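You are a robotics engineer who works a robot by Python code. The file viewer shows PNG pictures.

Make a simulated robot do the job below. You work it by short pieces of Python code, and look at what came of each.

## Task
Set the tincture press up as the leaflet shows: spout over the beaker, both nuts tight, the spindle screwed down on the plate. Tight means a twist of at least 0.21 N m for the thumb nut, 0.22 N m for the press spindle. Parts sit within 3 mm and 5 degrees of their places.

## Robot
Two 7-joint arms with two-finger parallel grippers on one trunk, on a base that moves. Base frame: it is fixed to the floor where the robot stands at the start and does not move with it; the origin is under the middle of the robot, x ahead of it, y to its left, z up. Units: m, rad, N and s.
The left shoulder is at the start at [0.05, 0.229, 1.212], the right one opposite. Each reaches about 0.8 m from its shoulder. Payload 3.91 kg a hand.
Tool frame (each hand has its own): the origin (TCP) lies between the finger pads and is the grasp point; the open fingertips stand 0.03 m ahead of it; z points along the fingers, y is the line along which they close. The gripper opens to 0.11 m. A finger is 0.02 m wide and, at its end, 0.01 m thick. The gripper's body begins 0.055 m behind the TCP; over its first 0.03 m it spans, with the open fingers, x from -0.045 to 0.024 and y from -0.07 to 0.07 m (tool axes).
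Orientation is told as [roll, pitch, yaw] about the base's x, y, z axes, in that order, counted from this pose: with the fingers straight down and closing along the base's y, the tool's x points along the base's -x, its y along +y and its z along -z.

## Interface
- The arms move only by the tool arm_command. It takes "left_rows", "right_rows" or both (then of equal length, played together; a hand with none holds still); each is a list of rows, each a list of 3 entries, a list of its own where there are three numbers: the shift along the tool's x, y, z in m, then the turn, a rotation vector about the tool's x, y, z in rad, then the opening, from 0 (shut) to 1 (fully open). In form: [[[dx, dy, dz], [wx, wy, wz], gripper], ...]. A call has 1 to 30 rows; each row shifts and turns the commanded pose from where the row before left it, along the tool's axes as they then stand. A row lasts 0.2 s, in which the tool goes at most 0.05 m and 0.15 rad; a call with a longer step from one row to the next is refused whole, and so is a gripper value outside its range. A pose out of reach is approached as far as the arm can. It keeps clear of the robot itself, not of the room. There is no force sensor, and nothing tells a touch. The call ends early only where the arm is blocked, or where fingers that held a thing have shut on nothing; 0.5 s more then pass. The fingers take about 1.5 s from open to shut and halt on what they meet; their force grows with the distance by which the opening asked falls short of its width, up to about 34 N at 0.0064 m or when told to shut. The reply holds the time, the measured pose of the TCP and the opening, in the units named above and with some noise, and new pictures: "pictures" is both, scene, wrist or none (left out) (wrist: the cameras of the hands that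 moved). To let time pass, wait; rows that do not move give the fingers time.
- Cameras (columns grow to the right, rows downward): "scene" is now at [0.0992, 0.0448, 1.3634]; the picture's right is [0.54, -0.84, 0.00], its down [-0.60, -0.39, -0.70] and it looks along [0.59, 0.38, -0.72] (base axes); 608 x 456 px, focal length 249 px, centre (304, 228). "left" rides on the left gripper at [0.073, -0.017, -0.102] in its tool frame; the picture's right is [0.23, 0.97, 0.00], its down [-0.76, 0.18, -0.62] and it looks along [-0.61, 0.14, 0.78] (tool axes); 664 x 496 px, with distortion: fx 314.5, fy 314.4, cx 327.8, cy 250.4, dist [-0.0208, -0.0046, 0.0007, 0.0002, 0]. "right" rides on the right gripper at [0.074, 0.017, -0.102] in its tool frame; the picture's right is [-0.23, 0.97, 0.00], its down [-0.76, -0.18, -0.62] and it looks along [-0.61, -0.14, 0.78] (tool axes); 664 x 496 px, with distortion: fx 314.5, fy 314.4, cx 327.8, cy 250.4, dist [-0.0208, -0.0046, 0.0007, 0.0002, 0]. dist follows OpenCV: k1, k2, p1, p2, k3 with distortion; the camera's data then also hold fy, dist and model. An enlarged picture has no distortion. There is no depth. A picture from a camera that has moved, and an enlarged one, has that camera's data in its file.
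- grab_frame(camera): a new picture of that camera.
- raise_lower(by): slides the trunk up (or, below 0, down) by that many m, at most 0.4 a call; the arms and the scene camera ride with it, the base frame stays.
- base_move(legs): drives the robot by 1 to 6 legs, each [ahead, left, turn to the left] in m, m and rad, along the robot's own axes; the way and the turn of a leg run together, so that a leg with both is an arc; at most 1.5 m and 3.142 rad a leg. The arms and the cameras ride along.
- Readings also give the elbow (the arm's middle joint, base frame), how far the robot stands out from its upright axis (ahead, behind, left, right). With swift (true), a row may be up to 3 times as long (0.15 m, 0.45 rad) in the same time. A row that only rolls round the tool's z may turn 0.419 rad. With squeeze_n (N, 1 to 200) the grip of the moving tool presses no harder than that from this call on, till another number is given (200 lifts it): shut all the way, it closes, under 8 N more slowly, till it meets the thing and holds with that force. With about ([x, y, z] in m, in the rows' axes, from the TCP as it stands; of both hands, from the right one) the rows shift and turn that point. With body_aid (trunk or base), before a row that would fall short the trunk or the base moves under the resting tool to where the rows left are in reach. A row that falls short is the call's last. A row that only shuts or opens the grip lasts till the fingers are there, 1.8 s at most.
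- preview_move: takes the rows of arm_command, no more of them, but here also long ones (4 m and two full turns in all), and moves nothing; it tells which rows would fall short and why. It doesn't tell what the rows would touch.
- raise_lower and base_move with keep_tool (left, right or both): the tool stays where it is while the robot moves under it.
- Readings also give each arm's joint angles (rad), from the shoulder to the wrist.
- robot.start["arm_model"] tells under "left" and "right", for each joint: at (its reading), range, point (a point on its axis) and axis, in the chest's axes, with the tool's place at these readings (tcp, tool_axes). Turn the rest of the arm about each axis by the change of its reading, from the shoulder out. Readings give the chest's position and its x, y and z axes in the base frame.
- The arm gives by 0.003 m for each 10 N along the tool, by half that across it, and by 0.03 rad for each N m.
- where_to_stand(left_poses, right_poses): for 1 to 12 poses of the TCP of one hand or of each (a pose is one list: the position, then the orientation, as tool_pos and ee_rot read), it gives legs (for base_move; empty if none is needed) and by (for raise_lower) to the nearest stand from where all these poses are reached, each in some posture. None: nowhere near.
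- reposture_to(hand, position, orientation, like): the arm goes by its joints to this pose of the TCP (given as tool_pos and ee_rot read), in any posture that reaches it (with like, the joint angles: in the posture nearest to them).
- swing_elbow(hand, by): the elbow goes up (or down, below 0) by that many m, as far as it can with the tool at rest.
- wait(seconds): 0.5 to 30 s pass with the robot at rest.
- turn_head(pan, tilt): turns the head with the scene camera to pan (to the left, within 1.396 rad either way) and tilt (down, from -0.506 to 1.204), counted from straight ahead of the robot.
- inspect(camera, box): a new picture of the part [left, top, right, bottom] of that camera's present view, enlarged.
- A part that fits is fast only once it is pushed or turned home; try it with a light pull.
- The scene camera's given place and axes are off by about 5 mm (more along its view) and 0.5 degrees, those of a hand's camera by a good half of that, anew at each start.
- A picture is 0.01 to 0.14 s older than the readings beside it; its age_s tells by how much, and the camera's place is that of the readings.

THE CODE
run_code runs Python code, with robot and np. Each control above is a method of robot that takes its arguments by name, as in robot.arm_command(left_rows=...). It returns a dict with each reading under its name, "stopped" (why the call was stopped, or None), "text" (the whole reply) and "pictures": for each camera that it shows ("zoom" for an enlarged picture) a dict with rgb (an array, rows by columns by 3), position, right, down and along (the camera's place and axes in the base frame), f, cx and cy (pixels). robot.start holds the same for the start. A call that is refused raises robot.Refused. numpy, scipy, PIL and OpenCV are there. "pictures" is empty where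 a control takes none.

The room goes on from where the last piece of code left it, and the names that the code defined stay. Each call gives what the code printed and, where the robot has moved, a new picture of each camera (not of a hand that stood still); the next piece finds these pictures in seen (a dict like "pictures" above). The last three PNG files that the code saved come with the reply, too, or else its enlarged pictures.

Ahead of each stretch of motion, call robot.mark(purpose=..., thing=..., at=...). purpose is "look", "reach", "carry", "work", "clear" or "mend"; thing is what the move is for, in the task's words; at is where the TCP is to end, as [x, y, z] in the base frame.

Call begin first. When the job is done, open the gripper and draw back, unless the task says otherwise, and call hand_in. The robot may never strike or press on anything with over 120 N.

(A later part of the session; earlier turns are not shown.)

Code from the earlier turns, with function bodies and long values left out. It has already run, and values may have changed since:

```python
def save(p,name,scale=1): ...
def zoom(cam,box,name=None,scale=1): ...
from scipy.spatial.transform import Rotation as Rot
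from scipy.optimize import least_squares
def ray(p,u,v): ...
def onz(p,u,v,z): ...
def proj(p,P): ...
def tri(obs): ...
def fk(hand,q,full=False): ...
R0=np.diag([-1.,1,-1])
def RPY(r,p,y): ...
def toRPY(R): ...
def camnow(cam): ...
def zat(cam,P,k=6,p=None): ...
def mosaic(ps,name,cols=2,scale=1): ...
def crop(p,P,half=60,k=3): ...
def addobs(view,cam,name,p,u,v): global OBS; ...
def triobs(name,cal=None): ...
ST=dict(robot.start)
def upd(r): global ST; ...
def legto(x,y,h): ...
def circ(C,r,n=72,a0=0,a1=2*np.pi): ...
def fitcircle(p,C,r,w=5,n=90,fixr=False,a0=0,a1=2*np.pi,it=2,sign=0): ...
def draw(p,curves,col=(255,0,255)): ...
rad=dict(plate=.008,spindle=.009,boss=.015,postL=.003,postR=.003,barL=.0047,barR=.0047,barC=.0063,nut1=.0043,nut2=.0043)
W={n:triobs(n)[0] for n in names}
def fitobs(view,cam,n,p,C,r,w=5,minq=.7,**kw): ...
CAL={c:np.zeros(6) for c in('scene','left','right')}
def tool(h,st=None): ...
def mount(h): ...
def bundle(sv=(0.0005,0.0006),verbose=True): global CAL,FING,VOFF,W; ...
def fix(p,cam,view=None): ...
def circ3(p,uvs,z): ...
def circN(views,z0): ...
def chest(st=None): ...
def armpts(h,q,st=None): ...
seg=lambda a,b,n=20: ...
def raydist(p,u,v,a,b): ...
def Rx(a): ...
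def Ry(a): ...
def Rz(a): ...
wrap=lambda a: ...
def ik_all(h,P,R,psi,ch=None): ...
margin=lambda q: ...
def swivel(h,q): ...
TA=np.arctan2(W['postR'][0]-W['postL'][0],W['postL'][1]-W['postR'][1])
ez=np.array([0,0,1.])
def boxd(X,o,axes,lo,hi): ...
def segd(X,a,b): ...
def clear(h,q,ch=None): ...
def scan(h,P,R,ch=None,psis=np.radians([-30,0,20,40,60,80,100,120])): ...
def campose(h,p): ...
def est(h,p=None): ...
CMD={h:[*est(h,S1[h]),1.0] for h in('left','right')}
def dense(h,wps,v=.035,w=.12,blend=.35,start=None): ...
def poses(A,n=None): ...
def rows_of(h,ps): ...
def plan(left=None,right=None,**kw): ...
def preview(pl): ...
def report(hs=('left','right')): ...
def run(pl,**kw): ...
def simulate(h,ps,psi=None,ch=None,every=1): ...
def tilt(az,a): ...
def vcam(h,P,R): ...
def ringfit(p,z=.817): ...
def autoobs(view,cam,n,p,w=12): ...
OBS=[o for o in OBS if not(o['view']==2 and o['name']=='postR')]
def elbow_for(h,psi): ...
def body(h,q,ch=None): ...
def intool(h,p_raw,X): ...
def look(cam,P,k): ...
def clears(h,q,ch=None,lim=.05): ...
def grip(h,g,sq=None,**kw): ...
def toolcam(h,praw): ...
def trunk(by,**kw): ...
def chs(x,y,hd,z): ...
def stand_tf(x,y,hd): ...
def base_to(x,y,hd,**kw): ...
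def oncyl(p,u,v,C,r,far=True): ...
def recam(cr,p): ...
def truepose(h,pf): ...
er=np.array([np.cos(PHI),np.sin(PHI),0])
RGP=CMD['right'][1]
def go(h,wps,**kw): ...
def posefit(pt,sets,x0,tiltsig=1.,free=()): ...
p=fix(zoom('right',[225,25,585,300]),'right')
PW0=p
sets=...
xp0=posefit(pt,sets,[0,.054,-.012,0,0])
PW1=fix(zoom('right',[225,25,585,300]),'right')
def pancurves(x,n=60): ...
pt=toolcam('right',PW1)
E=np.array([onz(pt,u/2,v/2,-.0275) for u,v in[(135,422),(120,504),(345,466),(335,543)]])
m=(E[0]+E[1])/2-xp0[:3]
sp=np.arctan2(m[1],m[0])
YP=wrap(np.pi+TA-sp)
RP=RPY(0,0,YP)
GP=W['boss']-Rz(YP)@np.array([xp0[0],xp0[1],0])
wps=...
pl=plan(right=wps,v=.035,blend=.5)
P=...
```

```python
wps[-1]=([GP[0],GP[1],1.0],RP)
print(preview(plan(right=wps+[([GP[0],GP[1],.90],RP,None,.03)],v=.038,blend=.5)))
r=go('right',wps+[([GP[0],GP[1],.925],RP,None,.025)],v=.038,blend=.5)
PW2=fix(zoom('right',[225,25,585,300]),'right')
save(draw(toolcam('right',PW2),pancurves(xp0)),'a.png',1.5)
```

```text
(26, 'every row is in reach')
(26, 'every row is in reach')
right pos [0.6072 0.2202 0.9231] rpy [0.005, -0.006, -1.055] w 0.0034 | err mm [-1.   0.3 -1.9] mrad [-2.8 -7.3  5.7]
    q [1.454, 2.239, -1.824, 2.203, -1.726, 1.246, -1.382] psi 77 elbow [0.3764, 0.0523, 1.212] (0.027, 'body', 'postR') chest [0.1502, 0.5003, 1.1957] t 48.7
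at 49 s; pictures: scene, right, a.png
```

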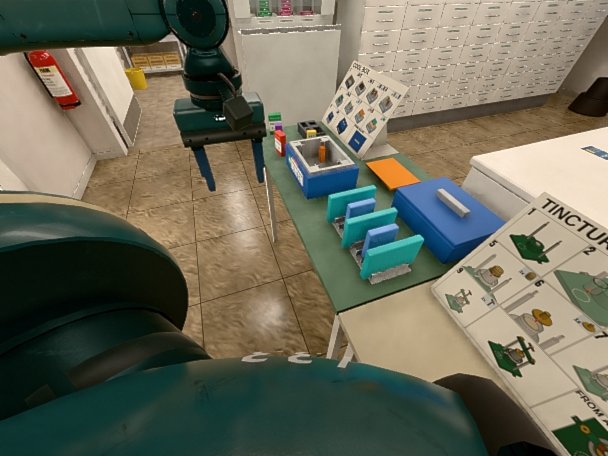

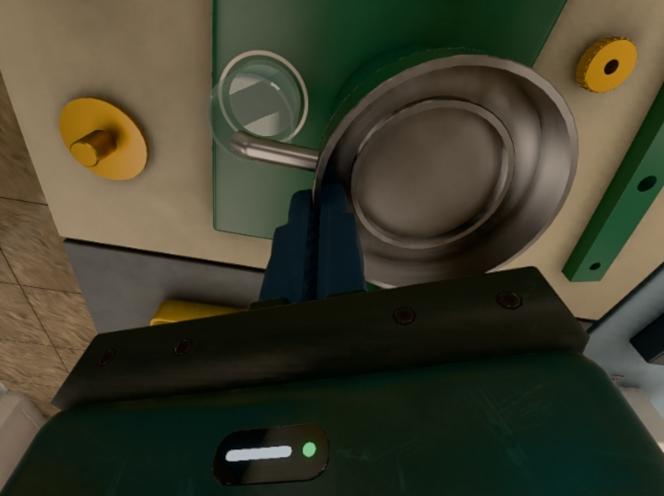

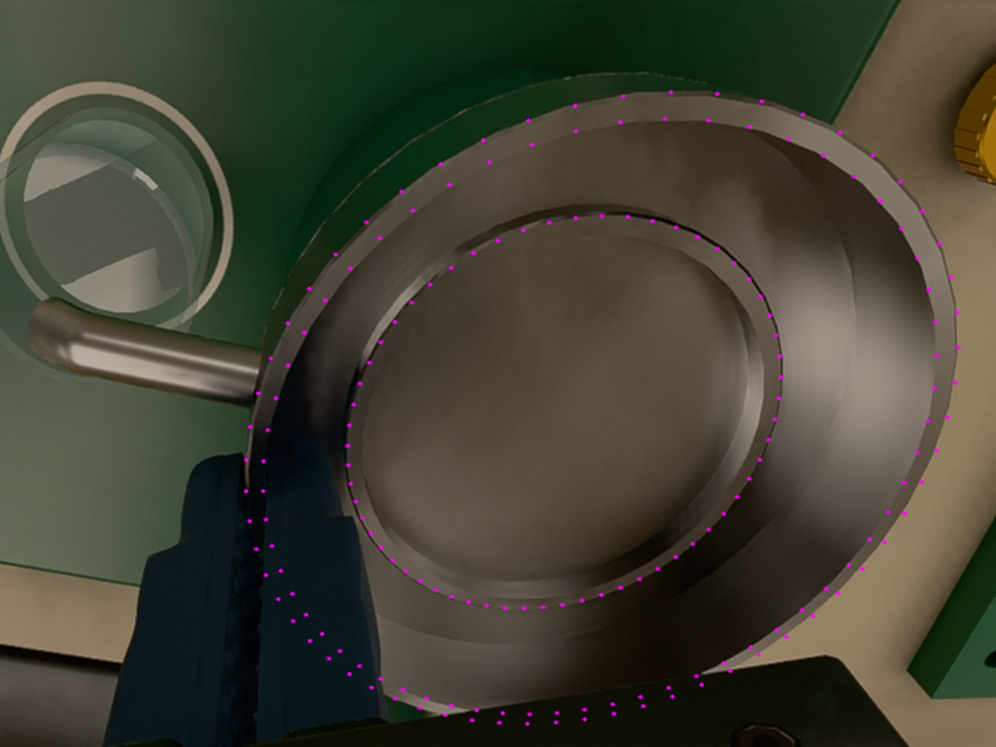

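```python
def loc(view,cam,sv=(.0007,.001)):
    obs=[o for o in OBS if o['view']==view and o['cam']==cam]
    def res(v):
        e=CAL[cam]+v;out=[]
        for o in obs:
            pc=Rot.from_rotvec(-e[3:]).apply(o['R'].T@(W[o['name']]-o['o'])-e[:3]);d=np.linalg.norm(pc)
            out.append((pc/d-o['d'])/np.hypot(.00025,.00012/d))
        return np.r_[np.ravel(out),v/np.repeat(sv,3)]
    o=least_squares(res,np.zeros(6),x_scale=1e-3,loss='soft_l1');VOFF[str(view),cam]=o.x;print('voff',np.round(o.x*1e3,2),'res',np.round(np.linalg.norm(o.fun[:-6].reshape(-1,3),axis=1),1))
def localize(view,cam,names,k=5,w=14):
    for n in names:
        p=look(cam,W[n],k);autoobs(view,cam,n,p['raw'],w=w)
    loc(view,cam);pf=fix(p['raw'],cam,view)
    if cam!='scene':
        P,R=truepose(cam,pf);print('true',P,toRPY(R),'minus cmd mm',np.round((P-CMD[cam][0])*1e3,1));return P,R
P,R=localize(8,'right',['ring','plate','nut2','barC','barR'])
cb_=P+R@R0@(xp0[:3]-[0,0,.0335]);print('pan foot',cb_,cb_-W['boss'])
```

```text
8 right ring [ 0.8 -0.2] 27.77 13747 False
8 right plate [0.4 0.6] 8.0 0.94 True
8 right nut2 [1.6 0.5] 4.3 0.32 False
8 right barC [2.7 1. ] 6.9 1.0 True
8 right barR [2.9 0.5] 4.85 1.0 True
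voff [-1.21 -0.03  1.39 -0.   -0.59 -0.46] res [0.1 0.2 0.1]
true [0.6068 0.2205 0.9245] [ 0.0042 -0.0059 -1.0568] minus cmd mm [-1.4  0.6 -0.5]
pan foot [0.6535 0.2457 0.8792] [-0.0012  0.0006  0.0125]
at 49 s; pictures: 265_zoom.png, 267_zoom.png, 269_zoom.png
```

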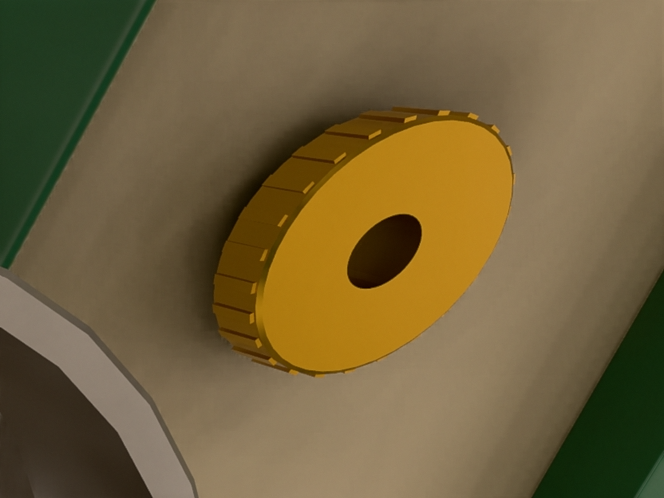

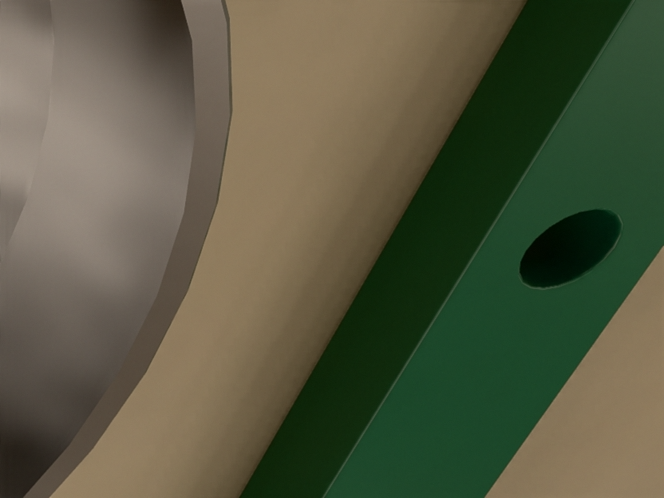

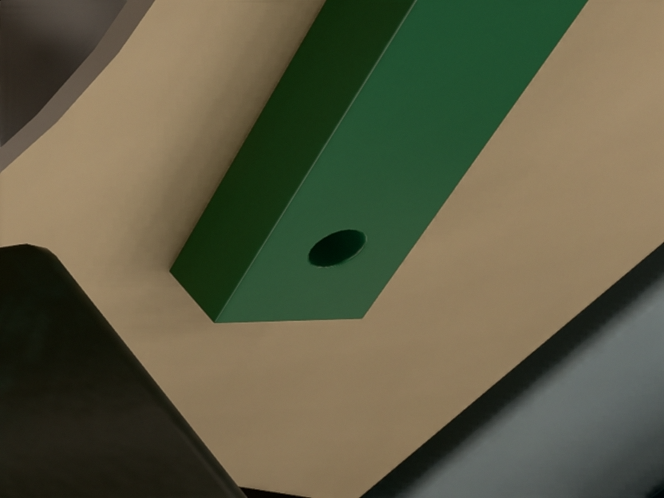

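```python
P0=CMD['right'][0]+[.0012,-.0006,0]
r=go('right',[(P0-[0,0,.009],RP,0.,.008),(P0-[0,0,.021],RP,0.,.004)])
P,R=localize(9,'right',['plate','barC','barR'])
PW3=fix(zoom('right',[225,25,585,300]),'right',9)
cb_=P+R@R0@(xp0[:3]-[0,0,.0335]);print('pan foot',cb_,cb_-W['boss'])
save(draw(toolcam('right',PW3),pancurves(xp0)),'a.png',1.5)
```

```text
(8, 'every row is in reach')
right pos [0.6088 0.219  0.9036] rpy [0.005, -0.004, -1.055] w 0.0034 | err mm [-0.6 -0.3 -0.4] mrad [-1.  -6.3  5.7]
    q [1.445, 2.208, -1.892, 2.169, -1.761, 1.178, -1.375] psi 74 elbow [0.3836, 0.0519, 1.2117] (0.024, 'body', 'postR') chest [0.1501, 0.5003, 1.1957] t 50.4
9 right plate [1.3 1. ] 8.0 0.9 True
9 right barC [0.3 1.9] 6.9 0.4 False
9 right barR [0.4 2.2] 4.85 0.96 True
voff [-1.31  0.82  0.32 -0.4  -0.83  1.92] res [0.2 0.5]
true [0.6085 0.2192 0.9043] [ 0.0043 -0.0063 -1.0558] minus cmd mm [-0.9 -0.1  0.3]
pan foot [0.6552 0.2444 0.8591] [ 0.0005 -0.0006 -0.0076]
at 50 s; pictures: scene, right, a.png
```

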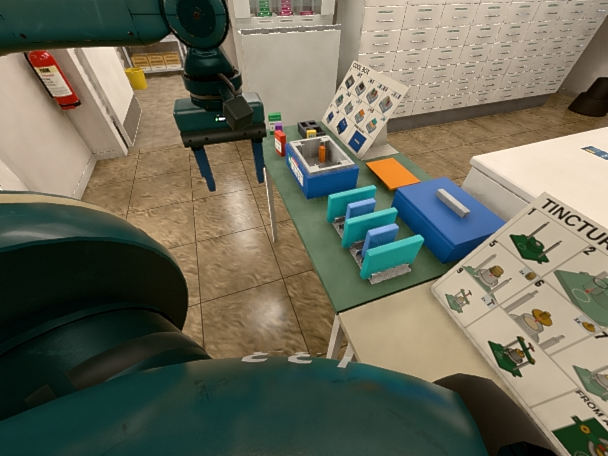

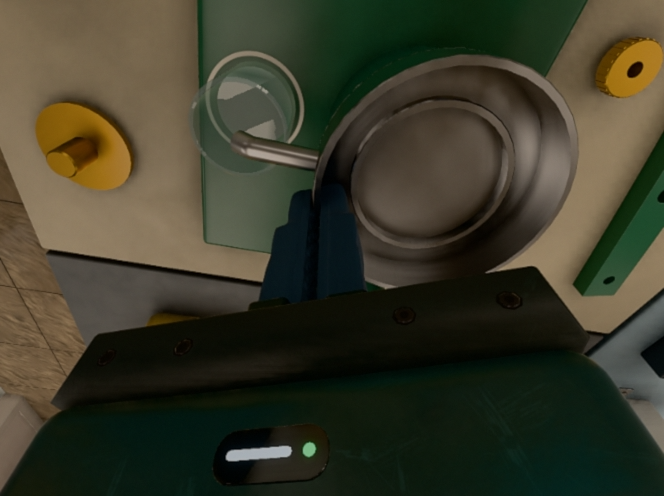

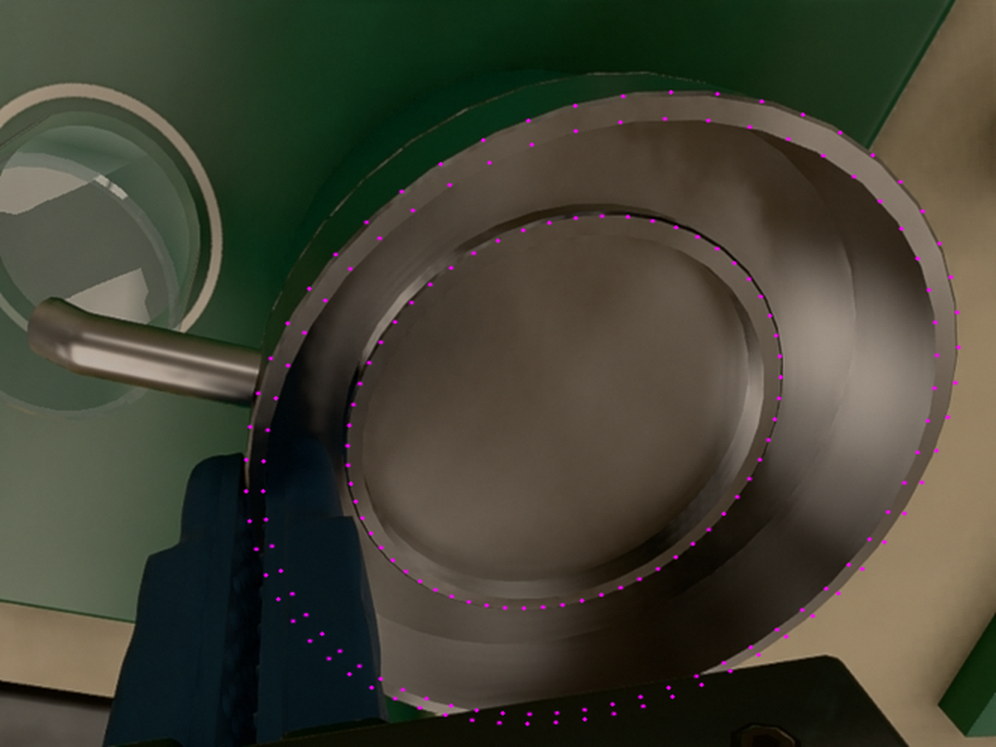

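```python
P=CMD['right'][0]-[0,0,.001];ero=-RP[:,1]
r=run({'right':[(P,RP,0.)]})
robot.mark(purpose='clear',thing='drip pan with the spout',at=[.608,.219,1.08])
r=run({'right':[(P,RP,.11),(P+.0007*ero+[0,0,.003],RP,.11)]})
PW4=fix(zoom('right',[225,25,585,300]),'right')
save(draw(PW4,pancurves(np.array([*W['boss'][:2],.8922,0,0]))),'a.png',1.5)
BK=np.array([.8832,.4896,.870])
for yw,le in((-1.5,0),(-1.5,.2),(-1.8,.2),(-1.8,.26)):
    R=RPY(0,le,yw);P=BK-[0,0,.013]-R[:,2]*.016;print(yw,le,R[:,2],P)
    for psi in(60,75,90):
        q=[q for q in ik_all('right',P,R,np.radians(psi)) if q[5]>0 and q[0]>0][0];print('   ',psi,np.round(q,2),clears('right',q))
```

```text
right pos [0.6087 0.219  0.9036] rpy [0.007, -0.004, -1.056] w 0.0034 | err mm [-0.7 -0.3  0.6] mrad [-0.1 -8.1  4.7]
    q [1.447, 2.208, -1.892, 2.171, -1.761, 1.176, -1.375] psi 74 elbow [0.3836, 0.0519, 1.2117] (0.025, 'body', 'postR') chest [0.1501, 0.5003, 1.1957] t 50.9
right pos [0.6085 0.2192 0.9066] rpy [0.001, 0.001, -1.055] w 0.0123 | err mm [-0.3  0.3  0.6] mrad [ 1.4 -0.4  5.7]
    q [1.443, 2.211, -1.881, 2.169, -1.747, 1.185, -1.382] psi 74 elbow [0.3829, 0.055, 1.2108] (0.024, 'body', 'postR') chest [0.1501, 0.5003, 1.1957] t 52.0
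-1.5 0 [ 0.  0. -1.] [0.8832 0.4896 0.873 ]
    60 [ 1.54  0.84 -2.12  0.83 -1.18  1.15 -1.01] [(0.025, 'fore', 'leaflet'), (0.039, 'body', 'counter'), (0.046, 'elbow', 'leaflet')]
    75 [ 1.39  0.88 -1.76  0.83 -1.43  1.25 -0.98] [(0.013, 'fore', 'leaflet'), (0.035, 'elbow', 'leaflet'), (0.039, 'body', 'counter')]
    90 [ 1.23  0.88 -1.4   0.83 -1.67  1.36 -0.98] [(0.0, 'fore', 'leaflet'), (0.025, 'elbow', 'leaflet'), (0.039, 'body', 'counter')]
-1.5 0.2 [-0.0141  0.1982 -0.9801] [0.8834 0.4864 0.8727]
    60 [ 1.54  0.93 -2.12  0.86 -0.99  1.04 -1.16] [(0.028, 'fore', 'leaflet'), (0.039, 'body', 'counter')]
    75 [ 1.37  0.97 -1.74  0.86 -1.25  1.14 -1.1 ] [(0.022, 'fore', 'leaflet'), (0.039, 'body', 'counter')]
    90 [ 1.18  0.96 -1.34  0.86 -1.5   1.25 -1.08] [(0.015, 'fore', 'leaflet'), (0.039, 'body', 'counter'), (0.05, 'elbow', 'leaflet')]
-1.8 0.2 [ 0.0451  0.1935 -0.9801] [0.8825 0.4865 0.8727]
    60 [ 1.58  0.96 -2.15  0.96 -1.06  0.96 -0.79] [(0.025, 'fore', 'leaflet'), (0.04, 'body', 'counter')]
    75 [ 1.38  1.01 -1.75  0.96 -1.32  1.08 -0.73] [(0.019, 'fore', 'leaflet'), (0.04, 'body', 'counter')]
    90 [ 1.15  1.   -1.33  0.96 -1.56  1.2  -0.71] [(0.012, 'fore', 'leaflet'), (0.04, 'body', 'counter')]
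-1.8 0.26 [ 0.0584  0.2504 -0.9664] [0.8823 0.4856 0.8725]
    60 [ 1.58  1.   -2.15  0.99 -1.01  0.91 -0.82] [(0.026, 'fore', 'leaflet'), (0.042, 'body', 'counter')]
    75 [ 1.36  1.04 -1.74  0.99 -1.28  1.03 -0.76] [(0.022, 'fore', 'leaflet'), (0.042, 'body', 'counter')]
    90 [ 1.12  1.04 -1.3   0.99 -1.52  1.15 -0.74] [(0.017, 'fore', 'leaflet'), (0.042, 'body', 'counter'), (0.05, 'elbow', 'postL')]
at 52 s; pictures: scene, right, a.png
```

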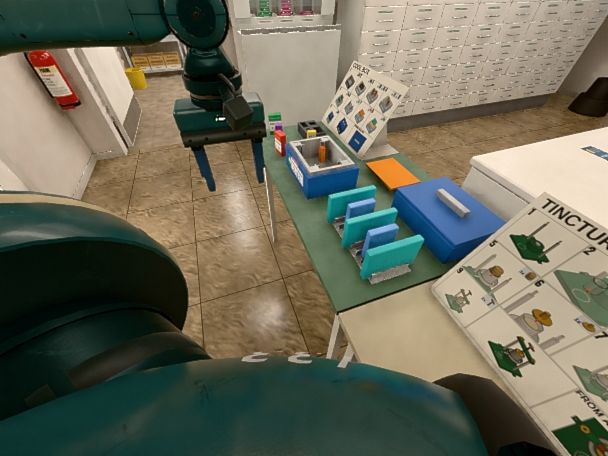

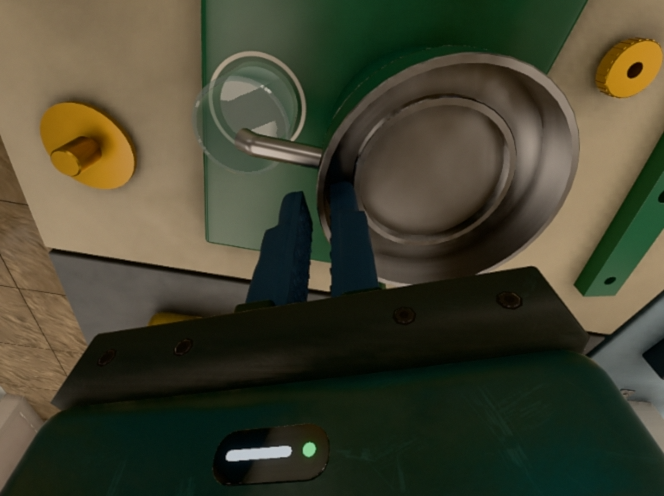

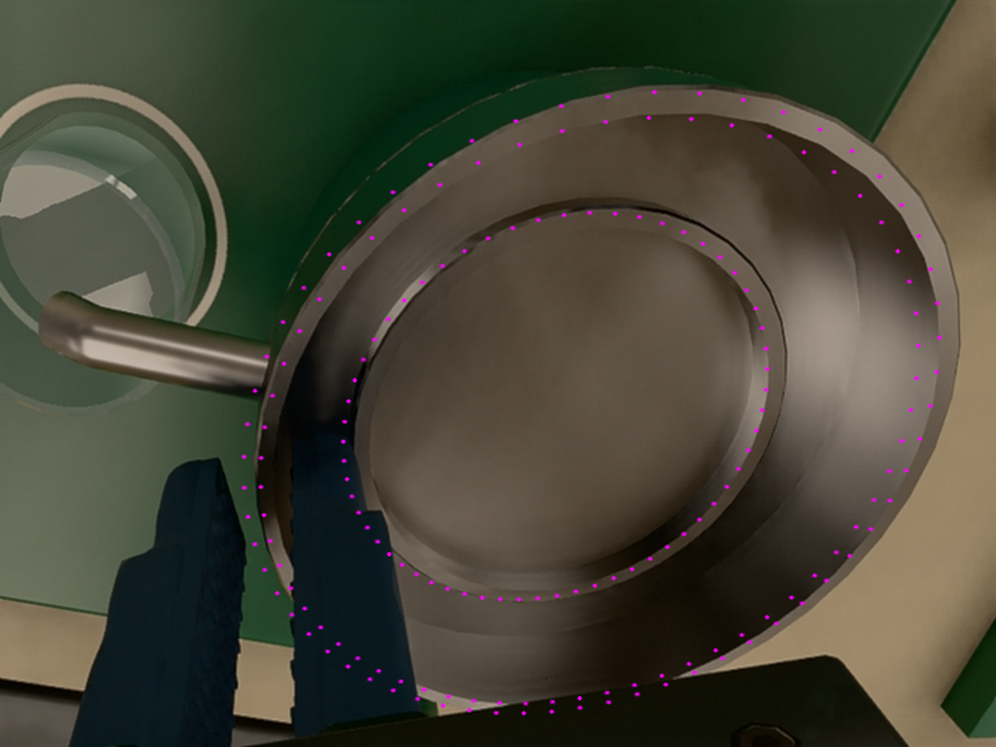

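```python
def autoobs(view,cam,n,p,w=12):
    pf=fix(p,cam)
    if n=='ring': C,r,q=ringfit(pf,W[n][2]);ok=abs(r-.0269)<.0005
    else:
        best=None
        for d in [(0,0),(2,0),(-2,0),(0,2),(0,-2),(2,2),(-2,2),(2,-2),(-2,-2),(4,0),(-4,0),(0,4),(0,-4),(4,3),(-4,3),(4,-3),(-4,-3)]:
            try: f=fitcircle(pf,W[n]+[d[0]*1e-3,d[1]*1e-3,0],rad[n],w=w,fixr=True,it=3)
            except Exception: continue
            if best is None or f[2]>best[2]: best=f
            if best[2]>.88: break
        C,r,q=best;ok=q>.76
    print(view,cam,n,np.round((C-W[n])[:2]*1e3,1),round(r*1e3,2),round(q,2),ok)
    if ok: addobs(view,cam,n,p,*proj(pf,C)[0])
P,R=localize(10,'right',['plate','nut2','barR'])
p=recam(PW4,fix(camnow('right'),'right',10))
sets=[(.0549,0,np.array([(959,320),(900,507),(780,627),(680,87),(500,130),(257,470)])/1.5),(.0521,0,np.array([(938,325),(780,613),(680,114)])/1.5),(.0374,-.016,np.array([(615,207),(786,360),(530,601),(680,548),(356,440)])/1.5),(.0348,-.016,np.array([(768,360),(530,590),(370,450)])/1.5)]
x=posefit(p,sets,[*W['boss'][:2],.892,0,0]);print(x[:3]-W['boss'])
x=posefit(p,sets,[*W['boss'][:2],.892,0,0],tiltsig=1e-4);print(x[:3]-W['boss'])
E=(onz(p,110/1.5,309/1.5,x[2]-.0155)+onz(p,98/1.5,370/1.5,x[2]-.0155))/2-x[:3];print(np.degrees(np.arctan2(E[1],E[0]))%360,180+np.degrees(TA))
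save(draw(p,pancurves(x)),'a.png',1.5)
```

```text
10 right plate [0.3 0.8] 8.0 0.89 True
10 right nut2 [2.1 1.5] 4.3 1.0 True
10 right barR [3.2 0.4] 4.85 0.9 True
voff [-1.05  0.14  1.52  0.18 -0.91 -0.8 ] res [0.2 0.2 0.5]
true [0.6078 0.2187 0.906 ] [ 0.0028  0.001  -1.0559] minus cmd mm [-1.  -0.2 -0. ]
fit [ 0.6559  0.2452  0.8924 -0.0036  0.0237] sd [0.0002 0.0002 0.0004 0.0057 0.0104] res mm [-0.1  0.  -0.4 -0.1  0.4  0.1 -0.1 -0.7 -0.2  0.3  0.5  0.3  0.6 -0.1  0.3  0.1 -0. ]
[0.0012 0.0001 0.0257]
fit [ 0.6558  0.2449  0.8915 -0.      0.    ] sd [0.0001 0.0001 0.0003 0.0001 0.0001] res mm [ 0.  -0.3 -0.8 -0.1  0.1 -0.   0.1 -0.9 -0.2  0.3  0.4  0.6  0.3 -0.   0.2  0.3  0. ]
[ 0.0011 -0.0001  0.0249]
184.23675507187804 183.92028518856915
at 52 s; pictures: a.png
```

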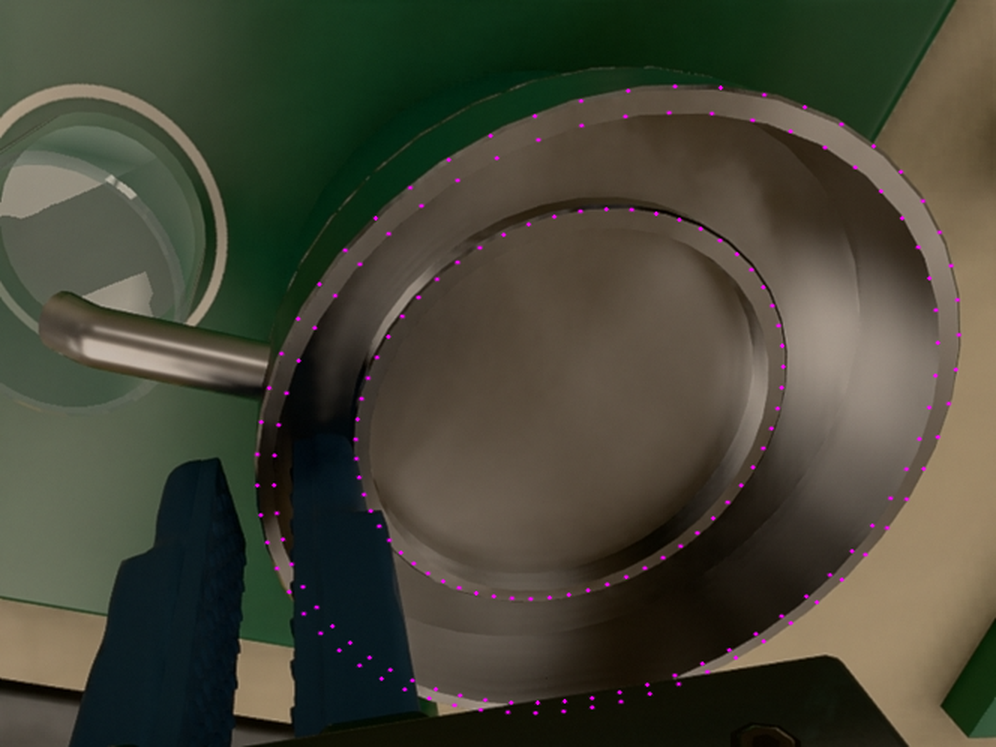

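```python
PANS=np.array([.6558,.2450,.892])
RK=RPY(0,.22,-1.5);GK=BK-[0,0,.013]-RK[:,2]*.016;HK=GK-RK[:,2]*.052
P=CMD['right'][0]
wps=[(P+[0,0,.03],RP,.11,.02),(P+[0,0,.12],RP,.2),([.665,.23,1.085],RPY(0,.03,-1.2),.45),([.86,.30,1.04],RPY(0,.15,-1.45),.84),([.884,.42,.96],RK,.84),(HK,RK,.84,.025)]
pl=plan(right=wps,v=.038,blend=.5);print(preview(pl));simulate('right',pl['right'],psi=85,every=2)
print(preview(plan(right=wps+[(GK,RK,.84)],v=.038,blend=.5)))
```

```text
(23, 'every row is in reach')
0 [0.609 0.219 0.907] [ 1.69  2.27 -1.98  2.17 -1.82  1.36 -1.41] 0.3 (0.024, 'body', 'postR')
2 [0.609 0.219 0.926] [ 1.65  2.27 -1.89  2.19 -1.77  1.38 -1.41] 0.29 (0.024, 'body', 'postR')
4 [0.61  0.219 0.983] [ 1.51  2.28 -1.63  2.22 -1.6   1.46 -1.42] 0.28 (0.033, 'body', 'postR')
6 [0.632 0.224 1.046] [ 1.35  2.23 -1.33  2.14 -1.41  1.55 -1.38] 0.33 (0.083, 'body', 'postR')
8 [0.685 0.238 1.075] [ 1.2   2.07 -1.14  1.93 -1.33  1.59 -1.3 ] 0.42 (0.109, 'body', 'postR')
10 [0.752 0.261 1.065] [ 1.02  1.87 -1.    1.69 -1.33  1.56 -1.25] 0.44 (0.117, 'cam', 'leaflet')
12 [0.818 0.286 1.049] [ 0.29  1.7  -0.31  1.39 -1.33  1.54 -1.25] 0.47 (0.11, 'cam', 'leaflet')
14 [0.862 0.326 1.023] [-1.13  1.74  1.08  1.17 -1.33  1.49 -1.23] 0.02 (0.093, 'body', 'leaflet')
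16 [0.877 0.384 0.984] [-1.56  1.86  1.46  1.1  -1.34  1.4  -1.15] -0.41 (0.06, 'body', 'leaflet')
18 [0.884 0.436 0.949] [-1.71  1.98  1.57  1.02 -1.35  1.33 -1.1 ] -0.56 (0.06, 'body', 'leaflet')
20 [0.884 0.468 0.928] [-1.76  2.07  1.6   0.97 -1.37  1.29 -1.07] -0.61 (0.059, 'fore', 'leaflet')
22 [0.884 0.475 0.923] [-1.77  2.09  1.6   0.96 -1.37  1.28 -1.06] -0.62 (0.054, 'fore', 'leaflet')
(24, 'every row is in reach')
at 52 s; pictures: scene
```

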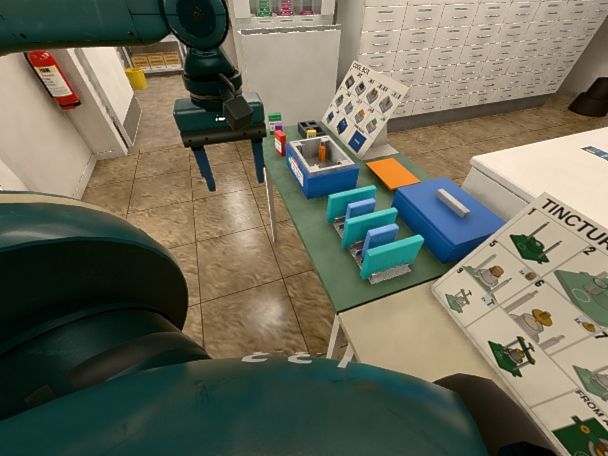

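```python
for psi in(100,120): print([ (np.round(q,2),clears('right',q)) for q in ik_all('right',HK,RK,np.radians(psi)) if q[5]>0 and q[0]>0])
robot.mark(purpose='reach',thing='perforated basket',at=[float(v) for v in GK])
r=run(pl)
p=look('right',BK,2.5);C,rr,q=fitcircle(p,BK,.031,14,sign=1,it=3);print(C,rr,q);P,R=truepose('right',p);print(P-CMD['right'][0],'basket-hand',C-P-(BK-HK))
save(draw(p,[circ(C,rr),circ(C,.034),circ(C-[0,0,.07],.034)]),'a.png',1.5)
```

```text
[(array([ 1.14,  1.03, -1.11,  0.96, -1.61,  1.4 , -1.05]), [(0.044, 'fore', 'leaflet')])]
[(array([ 0.93,  0.92, -0.62,  0.96, -1.91,  1.56, -1.08]), [(0.026, 'elbow', 'postL'), (0.027, 'upper', 'postL'), (0.028, 'fore', 'leaflet')])]
right pos [0.8841 0.476  0.923 ] rpy [-0.001, 0.223, -1.495] w 0.0918 | err mm [-0.1  1.2 -0.4] mrad [2.9 1.2 5.2]
    q [1.272, 1.044, -1.367, 0.951, -1.464, 1.326, -1.061] psi 91 elbow [0.637, 0.2775, 1.1505] (0.051, 'fore', 'leaflet') chest [0.1504, 0.5003, 1.1981] t 57.1
[0.8827 0.4923 0.87  ] 0.030912378609897866 1.0
[0.0005 0.0027 0.0009] basket-hand [-0.001   0.     -0.0009]
at 57 s; pictures: scene, right, a.png
```

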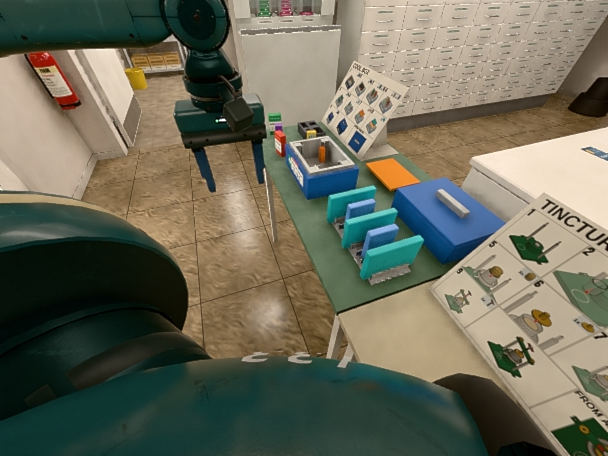

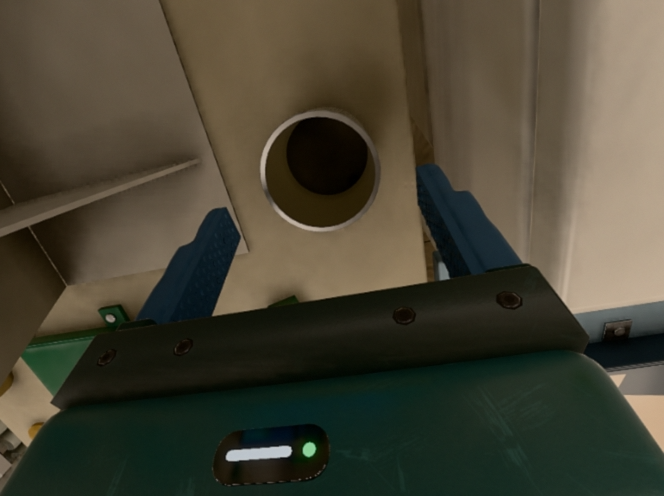

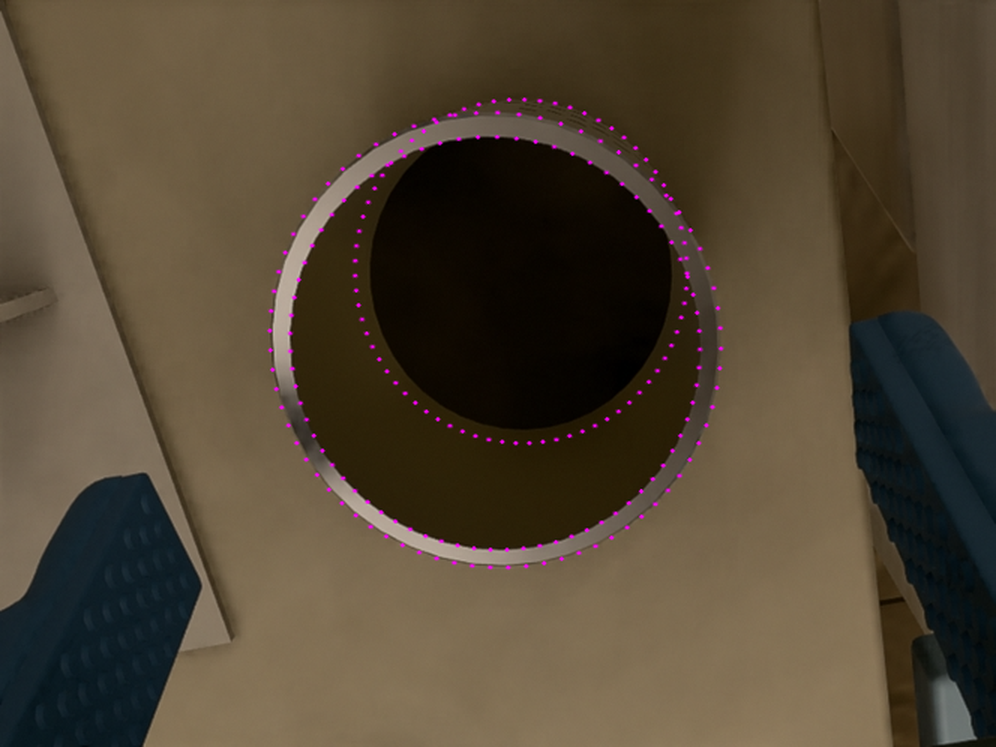

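```python
r=go('right',[(GK+[-.001,0,.001],RK,.80)],v=.02)
print(clears('right',ST['right_joint angles']))
r=grip('right',0.,28)
p=fix(zoom('right',[195,110,455,310]),'right');P,R=truepose('right',p);C,rr,q=fitcircle(p,BK,.031,20,sign=1,it=3);print(C,rr,q,P)
KB0=p;save(draw(p,[circ(C,rr),circ(C,.034),circ(C-[0,0,.07],.031)]),'a.png',1.5)
```

```text
(6, 'every row is in reach')
right pos [0.8825 0.4872 0.8747] rpy [-0.002, 0.223, -1.496] w 0.0888 | err mm [0.1 1.1 1.1] mrad [2.9 2.2 4.4]
    q [1.187, 0.974, -1.372, 0.871, -1.454, 1.234, -1.094] psi 89 elbow [0.6357, 0.2955, 1.1285] (0.018, 'fore', 'leaflet') chest [0.1504, 0.5003, 1.1981] t 58.6
[(0.018, 'fore', 'leaflet'), (0.04, 'body', 'counter')]
right pos [0.8826 0.4874 0.875 ] rpy [-0.002, 0.223, -1.497] w 0.0667 | err mm [0.2 1.3 1.4] mrad [2.9 2.2 3.4]
    q [1.189, 0.972, -1.372, 0.869, -1.454, 1.234, -1.094] psi 89 elbow [0.6357, 0.2955, 1.1285] (0.018, 'fore', 'leaflet') chest [0.1504, 0.5003, 1.1981] t 59.8
[0.8828 0.4917 0.87  ] 0.03112957931419458 0.8777777777777778 [0.8832 0.4893 0.8759]
at 60 s; pictures: scene, right, a.png
```

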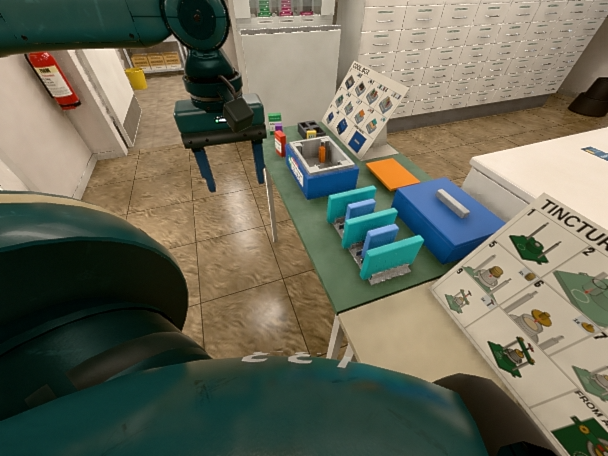

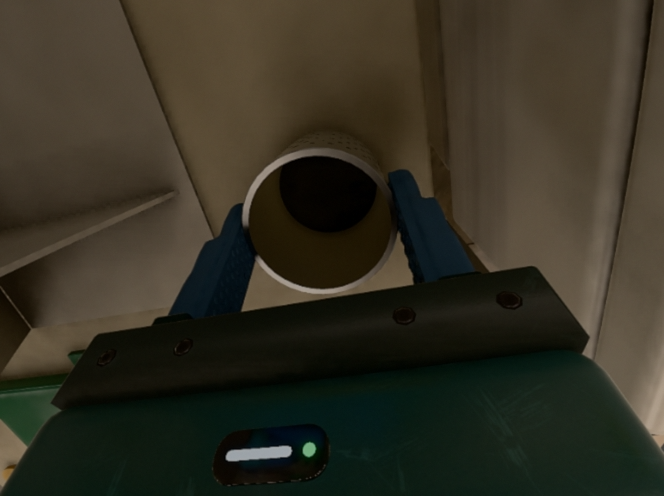

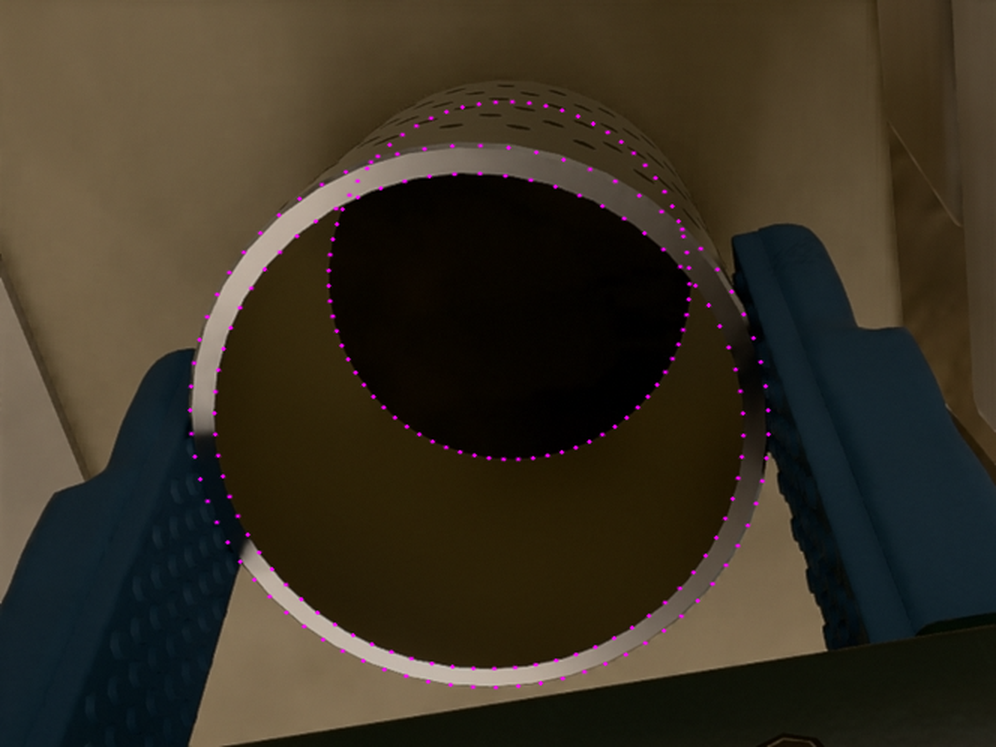

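```python
Kt=R.T@(C-P+[0,0,.0003]);Kn=R.T@ez;print(Kt,Kn)
GK2=np.array([.6554,.245,.8705+.0698])-RK@Kt;print(GK2)
robot.mark(purpose='carry',thing='perforated basket',at=[float(v) for v in GK2])
wps=[([.883,.47,.94],RK,0.,.03),([.855,.29,1.0],RK),([.75,.25,1.005],RK),([GK2[0],GK2[1],1.0],RK),(GK2+[0,0,.016],RK,None,.02)]
pl=plan(right=wps,v=.038,blend=.5);simulate('right',pl['right'],psi=90,every=3)
r=go('right',wps,v=.038,blend=.5)
p=fix(zoom('right',[175,40,475,310]),'right');P,R=truepose('right',p)
def circn(C,n,r,k=60):
    a=np.cross(n,[1,0,0]);a/=np.linalg.norm(a);b=np.cross(n,a);t=np.linspace(0,2*np.pi,k,endpoint=False);return C+r*(np.outer(np.cos(t),a)+np.outer(np.sin(t),b))
save(draw(p,[circn(P+R@Kt,R@Kn,.031),circn(P+R@(Kt-.07*Kn),R@Kn,.031)]+pancurves(np.r_[PANS,0,0])),'a.png',2)
```

```text
[ 0.0011 -0.0003  0.006 ] [ 0.2197  0.0009 -0.9756]
[0.6558 0.2426 0.9459]
0 [0.882 0.486 0.875] [ 1.17  0.98 -1.34  0.88 -1.48  1.24 -1.09] 0.76 (0.018, 'fore', 'leaflet')
3 [0.882 0.467 0.926] [ 1.27  1.08 -1.38  0.99 -1.45  1.32 -1.05] 0.69 (0.055, 'fore', 'leaflet')
6 [0.869 0.377 0.971] [ 1.3   1.33 -1.35  1.15 -1.41  1.41 -1.13] 0.6 (0.059, 'body', 'leaflet')
9 [0.831 0.286 0.999] [ 2.29  1.6  -2.3   1.31 -1.38  1.47 -1.22] 0.26 (0.1, 'cam', 'leaflet')
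12 [0.73  0.25  1.003] [ 1.61  1.95 -1.62  1.75 -1.39  1.46 -1.13] 0.55 (0.049, 'body', 'postR')
15 [0.658 0.243 0.98 ] [ 1.66  2.17 -1.72  2.01 -1.45  1.42 -1.09] 0.4 (0.021, 'body', 'postR')
18 [0.656 0.243 0.962] [ 1.71  2.18 -1.8   2.01 -1.5   1.4  -1.1 ] 0.39 (0.018, 'body', 'postR')
(19, 'every row is in reach')
right pos [0.6559 0.2422 0.961 ] rpy [0.003, 0.222, -1.496] w 0.0667 | err mm [ 0.1 -0.4 -0.9] mrad [ 2.2 -2.8  3.3]
    q [1.237, 2.149, -1.581, 2.011, -1.314, 1.129, -1.15] psi 72 elbow [0.4103, 0.0653, 1.2478] (0.018, 'body', 'postR') chest [0.1507, 0.5011, 1.1972] t 64.0
at 64 s; pictures: scene, right, a.png
```

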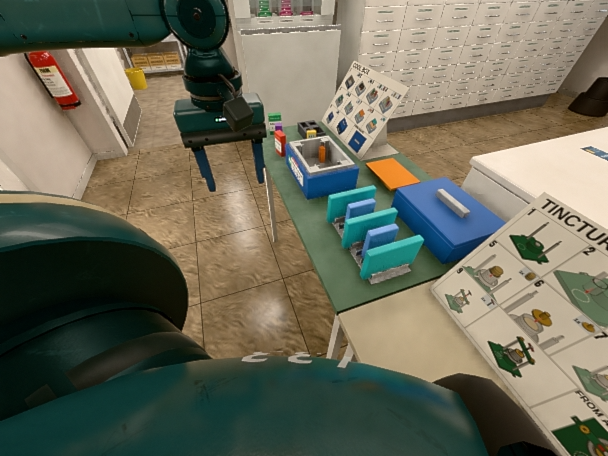

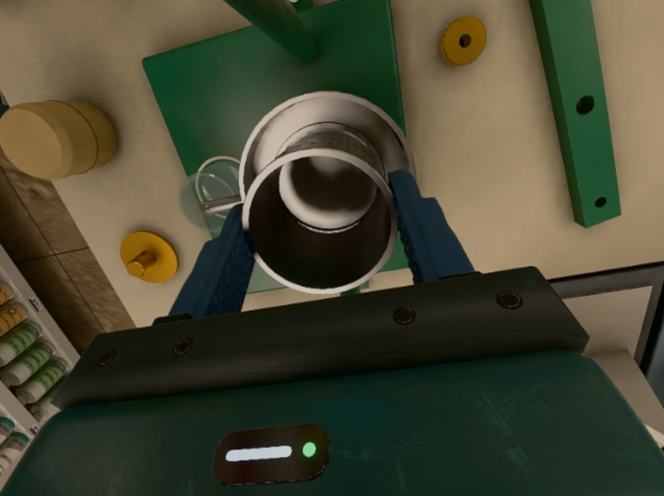

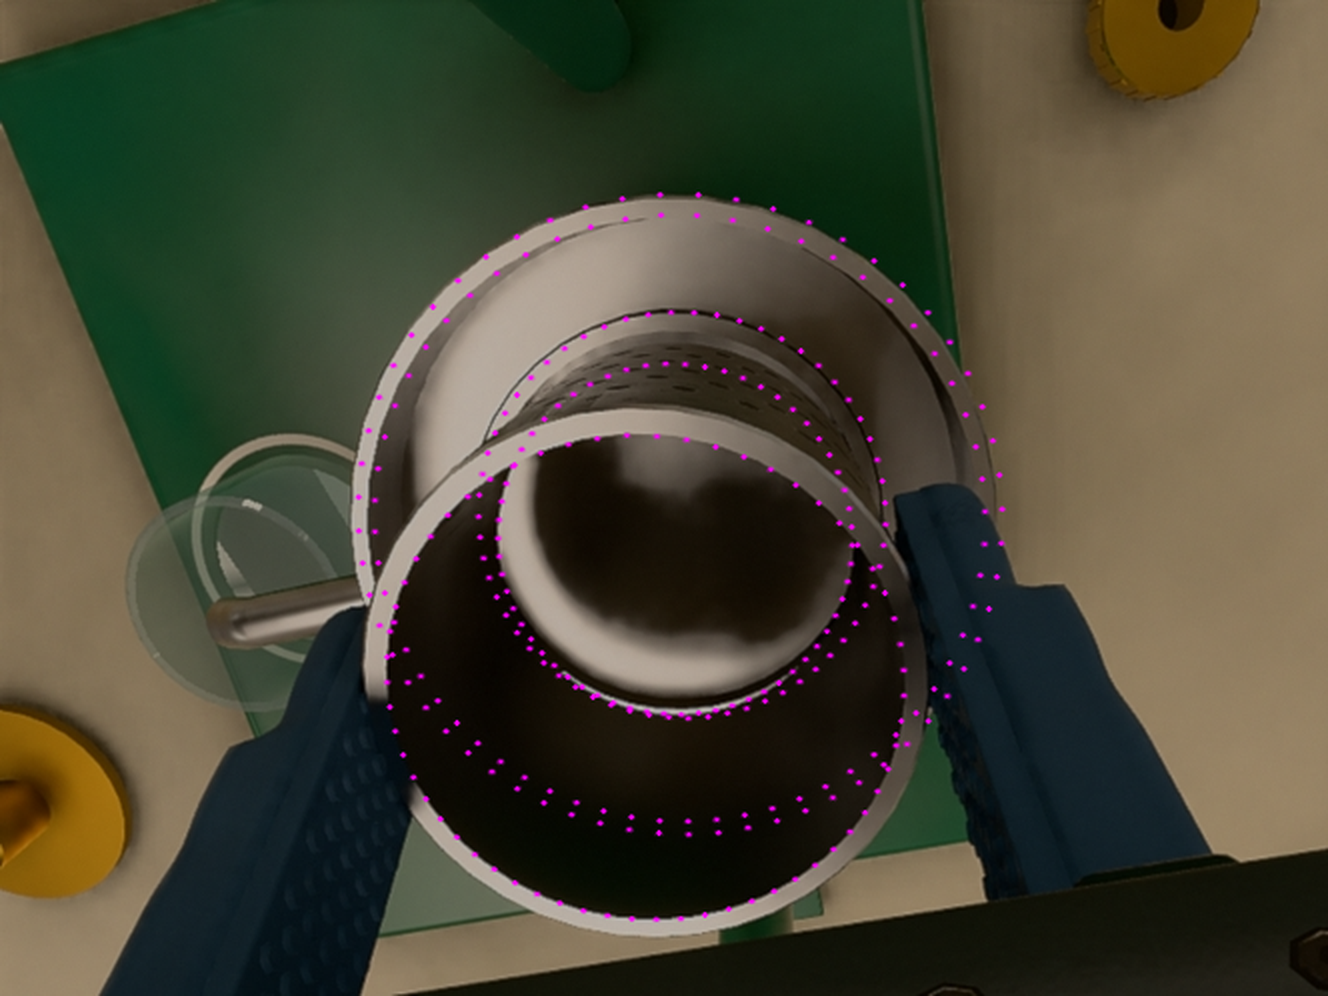

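```python
P,R=localize(11,'right',['plate','nut2','barC','barR'])
p=recam(p,fix(camnow('right'),'right',11))
sets=[(.0549,0,np.array([(351,505),(680,197),(440,300),(900,286),(997,500),(380,388),(550,222)])/2),(.0521,0,np.array([(368,505),(620,222),(460,310),(870,283)])/2),(.0374,-.016,np.array([(672,312),(540,364),(810,359),(495,420),(878,480)])/2),(.0348,-.016,np.array([(672,709),(600,691),(672,331)])/2)]
x=posefit(p,sets,[*W['boss'][:2],.892,0,0],tiltsig=1e-4);print(x[:3]-W['boss'])
foot=P+R@(Kt-.0698*Kn);print('foot',foot,R@Kn,fitcircle(p,foot,.031,4,a0=np.pi,a1=2*np.pi,sign=-1,fixr=True))
save(draw(p,pancurves(x)),'a.png',1.5)
```

```text
11 right plate [-1.9 -0.6] 8.0 0.94 True
11 right nut2 [-0.5 -0.2] 4.3 1.0 True
11 right barC [-0.1 -0.5] 6.9 1.0 True
11 right barR [ 0.  -0.8] 4.85 0.99 True
voff [ 0.89 -0.71  0.8   0.29  0.14 -0.48] res [0.2 0.3 0.1 0.4]
true [0.6562 0.2423 0.9623] [ 0.0033  0.2209 -1.4955] minus cmd mm [ 0.4 -0.3  0.4]
fit [0.656  0.2451 0.8918 0.     0.    ] sd [0.0001 0.0001 0.0004 0.0001 0.0001] res mm [ 0.3 -0.1 -0.5  0.2 -0.2 -0.2 -0.3  0.2 -0.1 -0.8  0.6  0.3  0.3  0.6  0.4 -0.1  0.1 -0.1 -0.1]
[0.0012 0.     0.0251]
foot [0.656  0.2446 0.8869] [-0.0023  0.0005  1.    ] (array([0.6562, 0.2446, 0.8869]), 0.031, 0.6888888888888889)
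at 64 s; pictures: a.png
```

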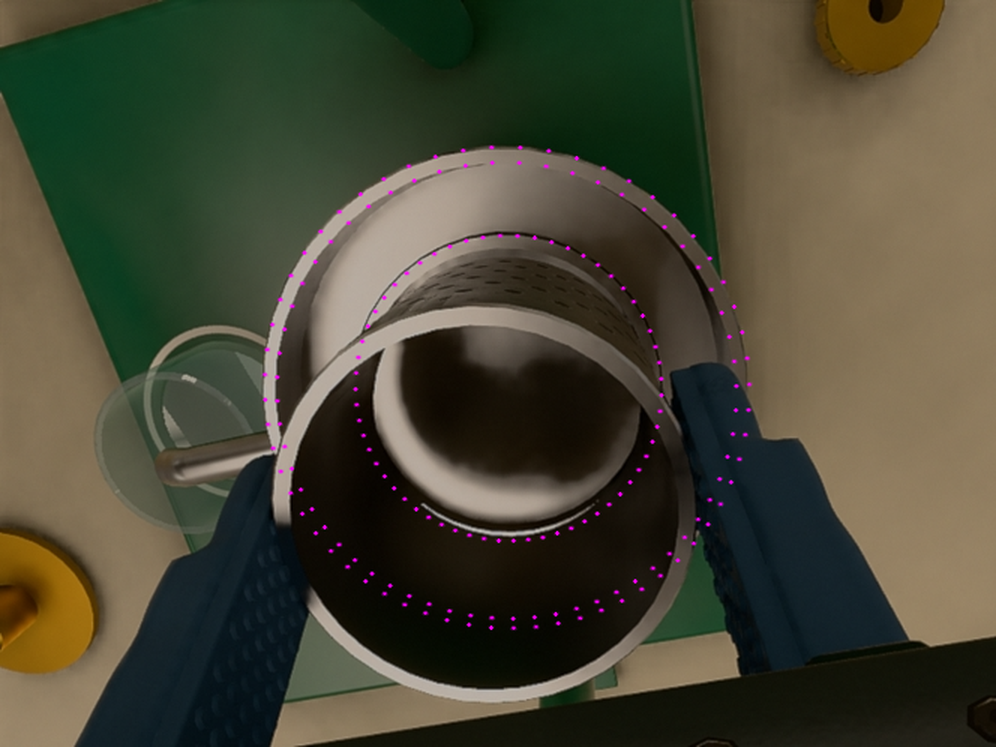

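```python
P0=CMD['right'][0]+[-.0002,.0005,0]
r=go('right',[(P0-[0,0,.008],RK,0.,.007),(P0-[0,0,.018],RK,0.,.004)])
P,R=localize(12,'right',['plate','nut2','barC','barR'])
p=fix(zoom('right',[175,40,475,310]),'right',12)
foot=P+R@(Kt-.0698*Kn);print('foot',foot,R@Kn)
save(draw(p,[circn(P+R@Kt,R@Kn,.031),circn(foot,R@Kn,.031)]+pancurves(x)[:1]),'a.png',2)
```

```text
(7, 'every row is in reach')
right pos [0.6557 0.2428 0.9493] rpy [-0.007, 0.226, -1.499] w 0.0667 | err mm [ 0.1 -0.3  5.4] mrad [5.5 7.2 2.5]
    q [1.251, 2.128, -1.625, 1.991, -1.323, 1.112, -1.157] psi 71 elbow [0.4146, 0.063, 1.2417] (0.013, 'body', 'postR') chest [0.1489, 0.501, 1.1968] t 65.5
12 right plate [-0.2  1. ] 8.0 0.89 True
12 right nut2 [-0.1  1.3] 4.3 1.0 True
12 right barC [-0.   1.3] 6.9 0.98 True
12 right barR [0.1 1.3] 4.85 0.98 True
voff [ 0.27  0.93  0.6  -0.26 -0.12  0.56] res [0.1 0.2 0.1 0.2]
true [0.6556 0.2427 0.9511] [-0.0077  0.2251 -1.4981] minus cmd mm [-0.  -0.4  7.2]
foot [0.6545 0.2453 0.8757] [ 0.0087 -0.0029  1.    ]
at 66 s; pictures: scene, right, a.png
```

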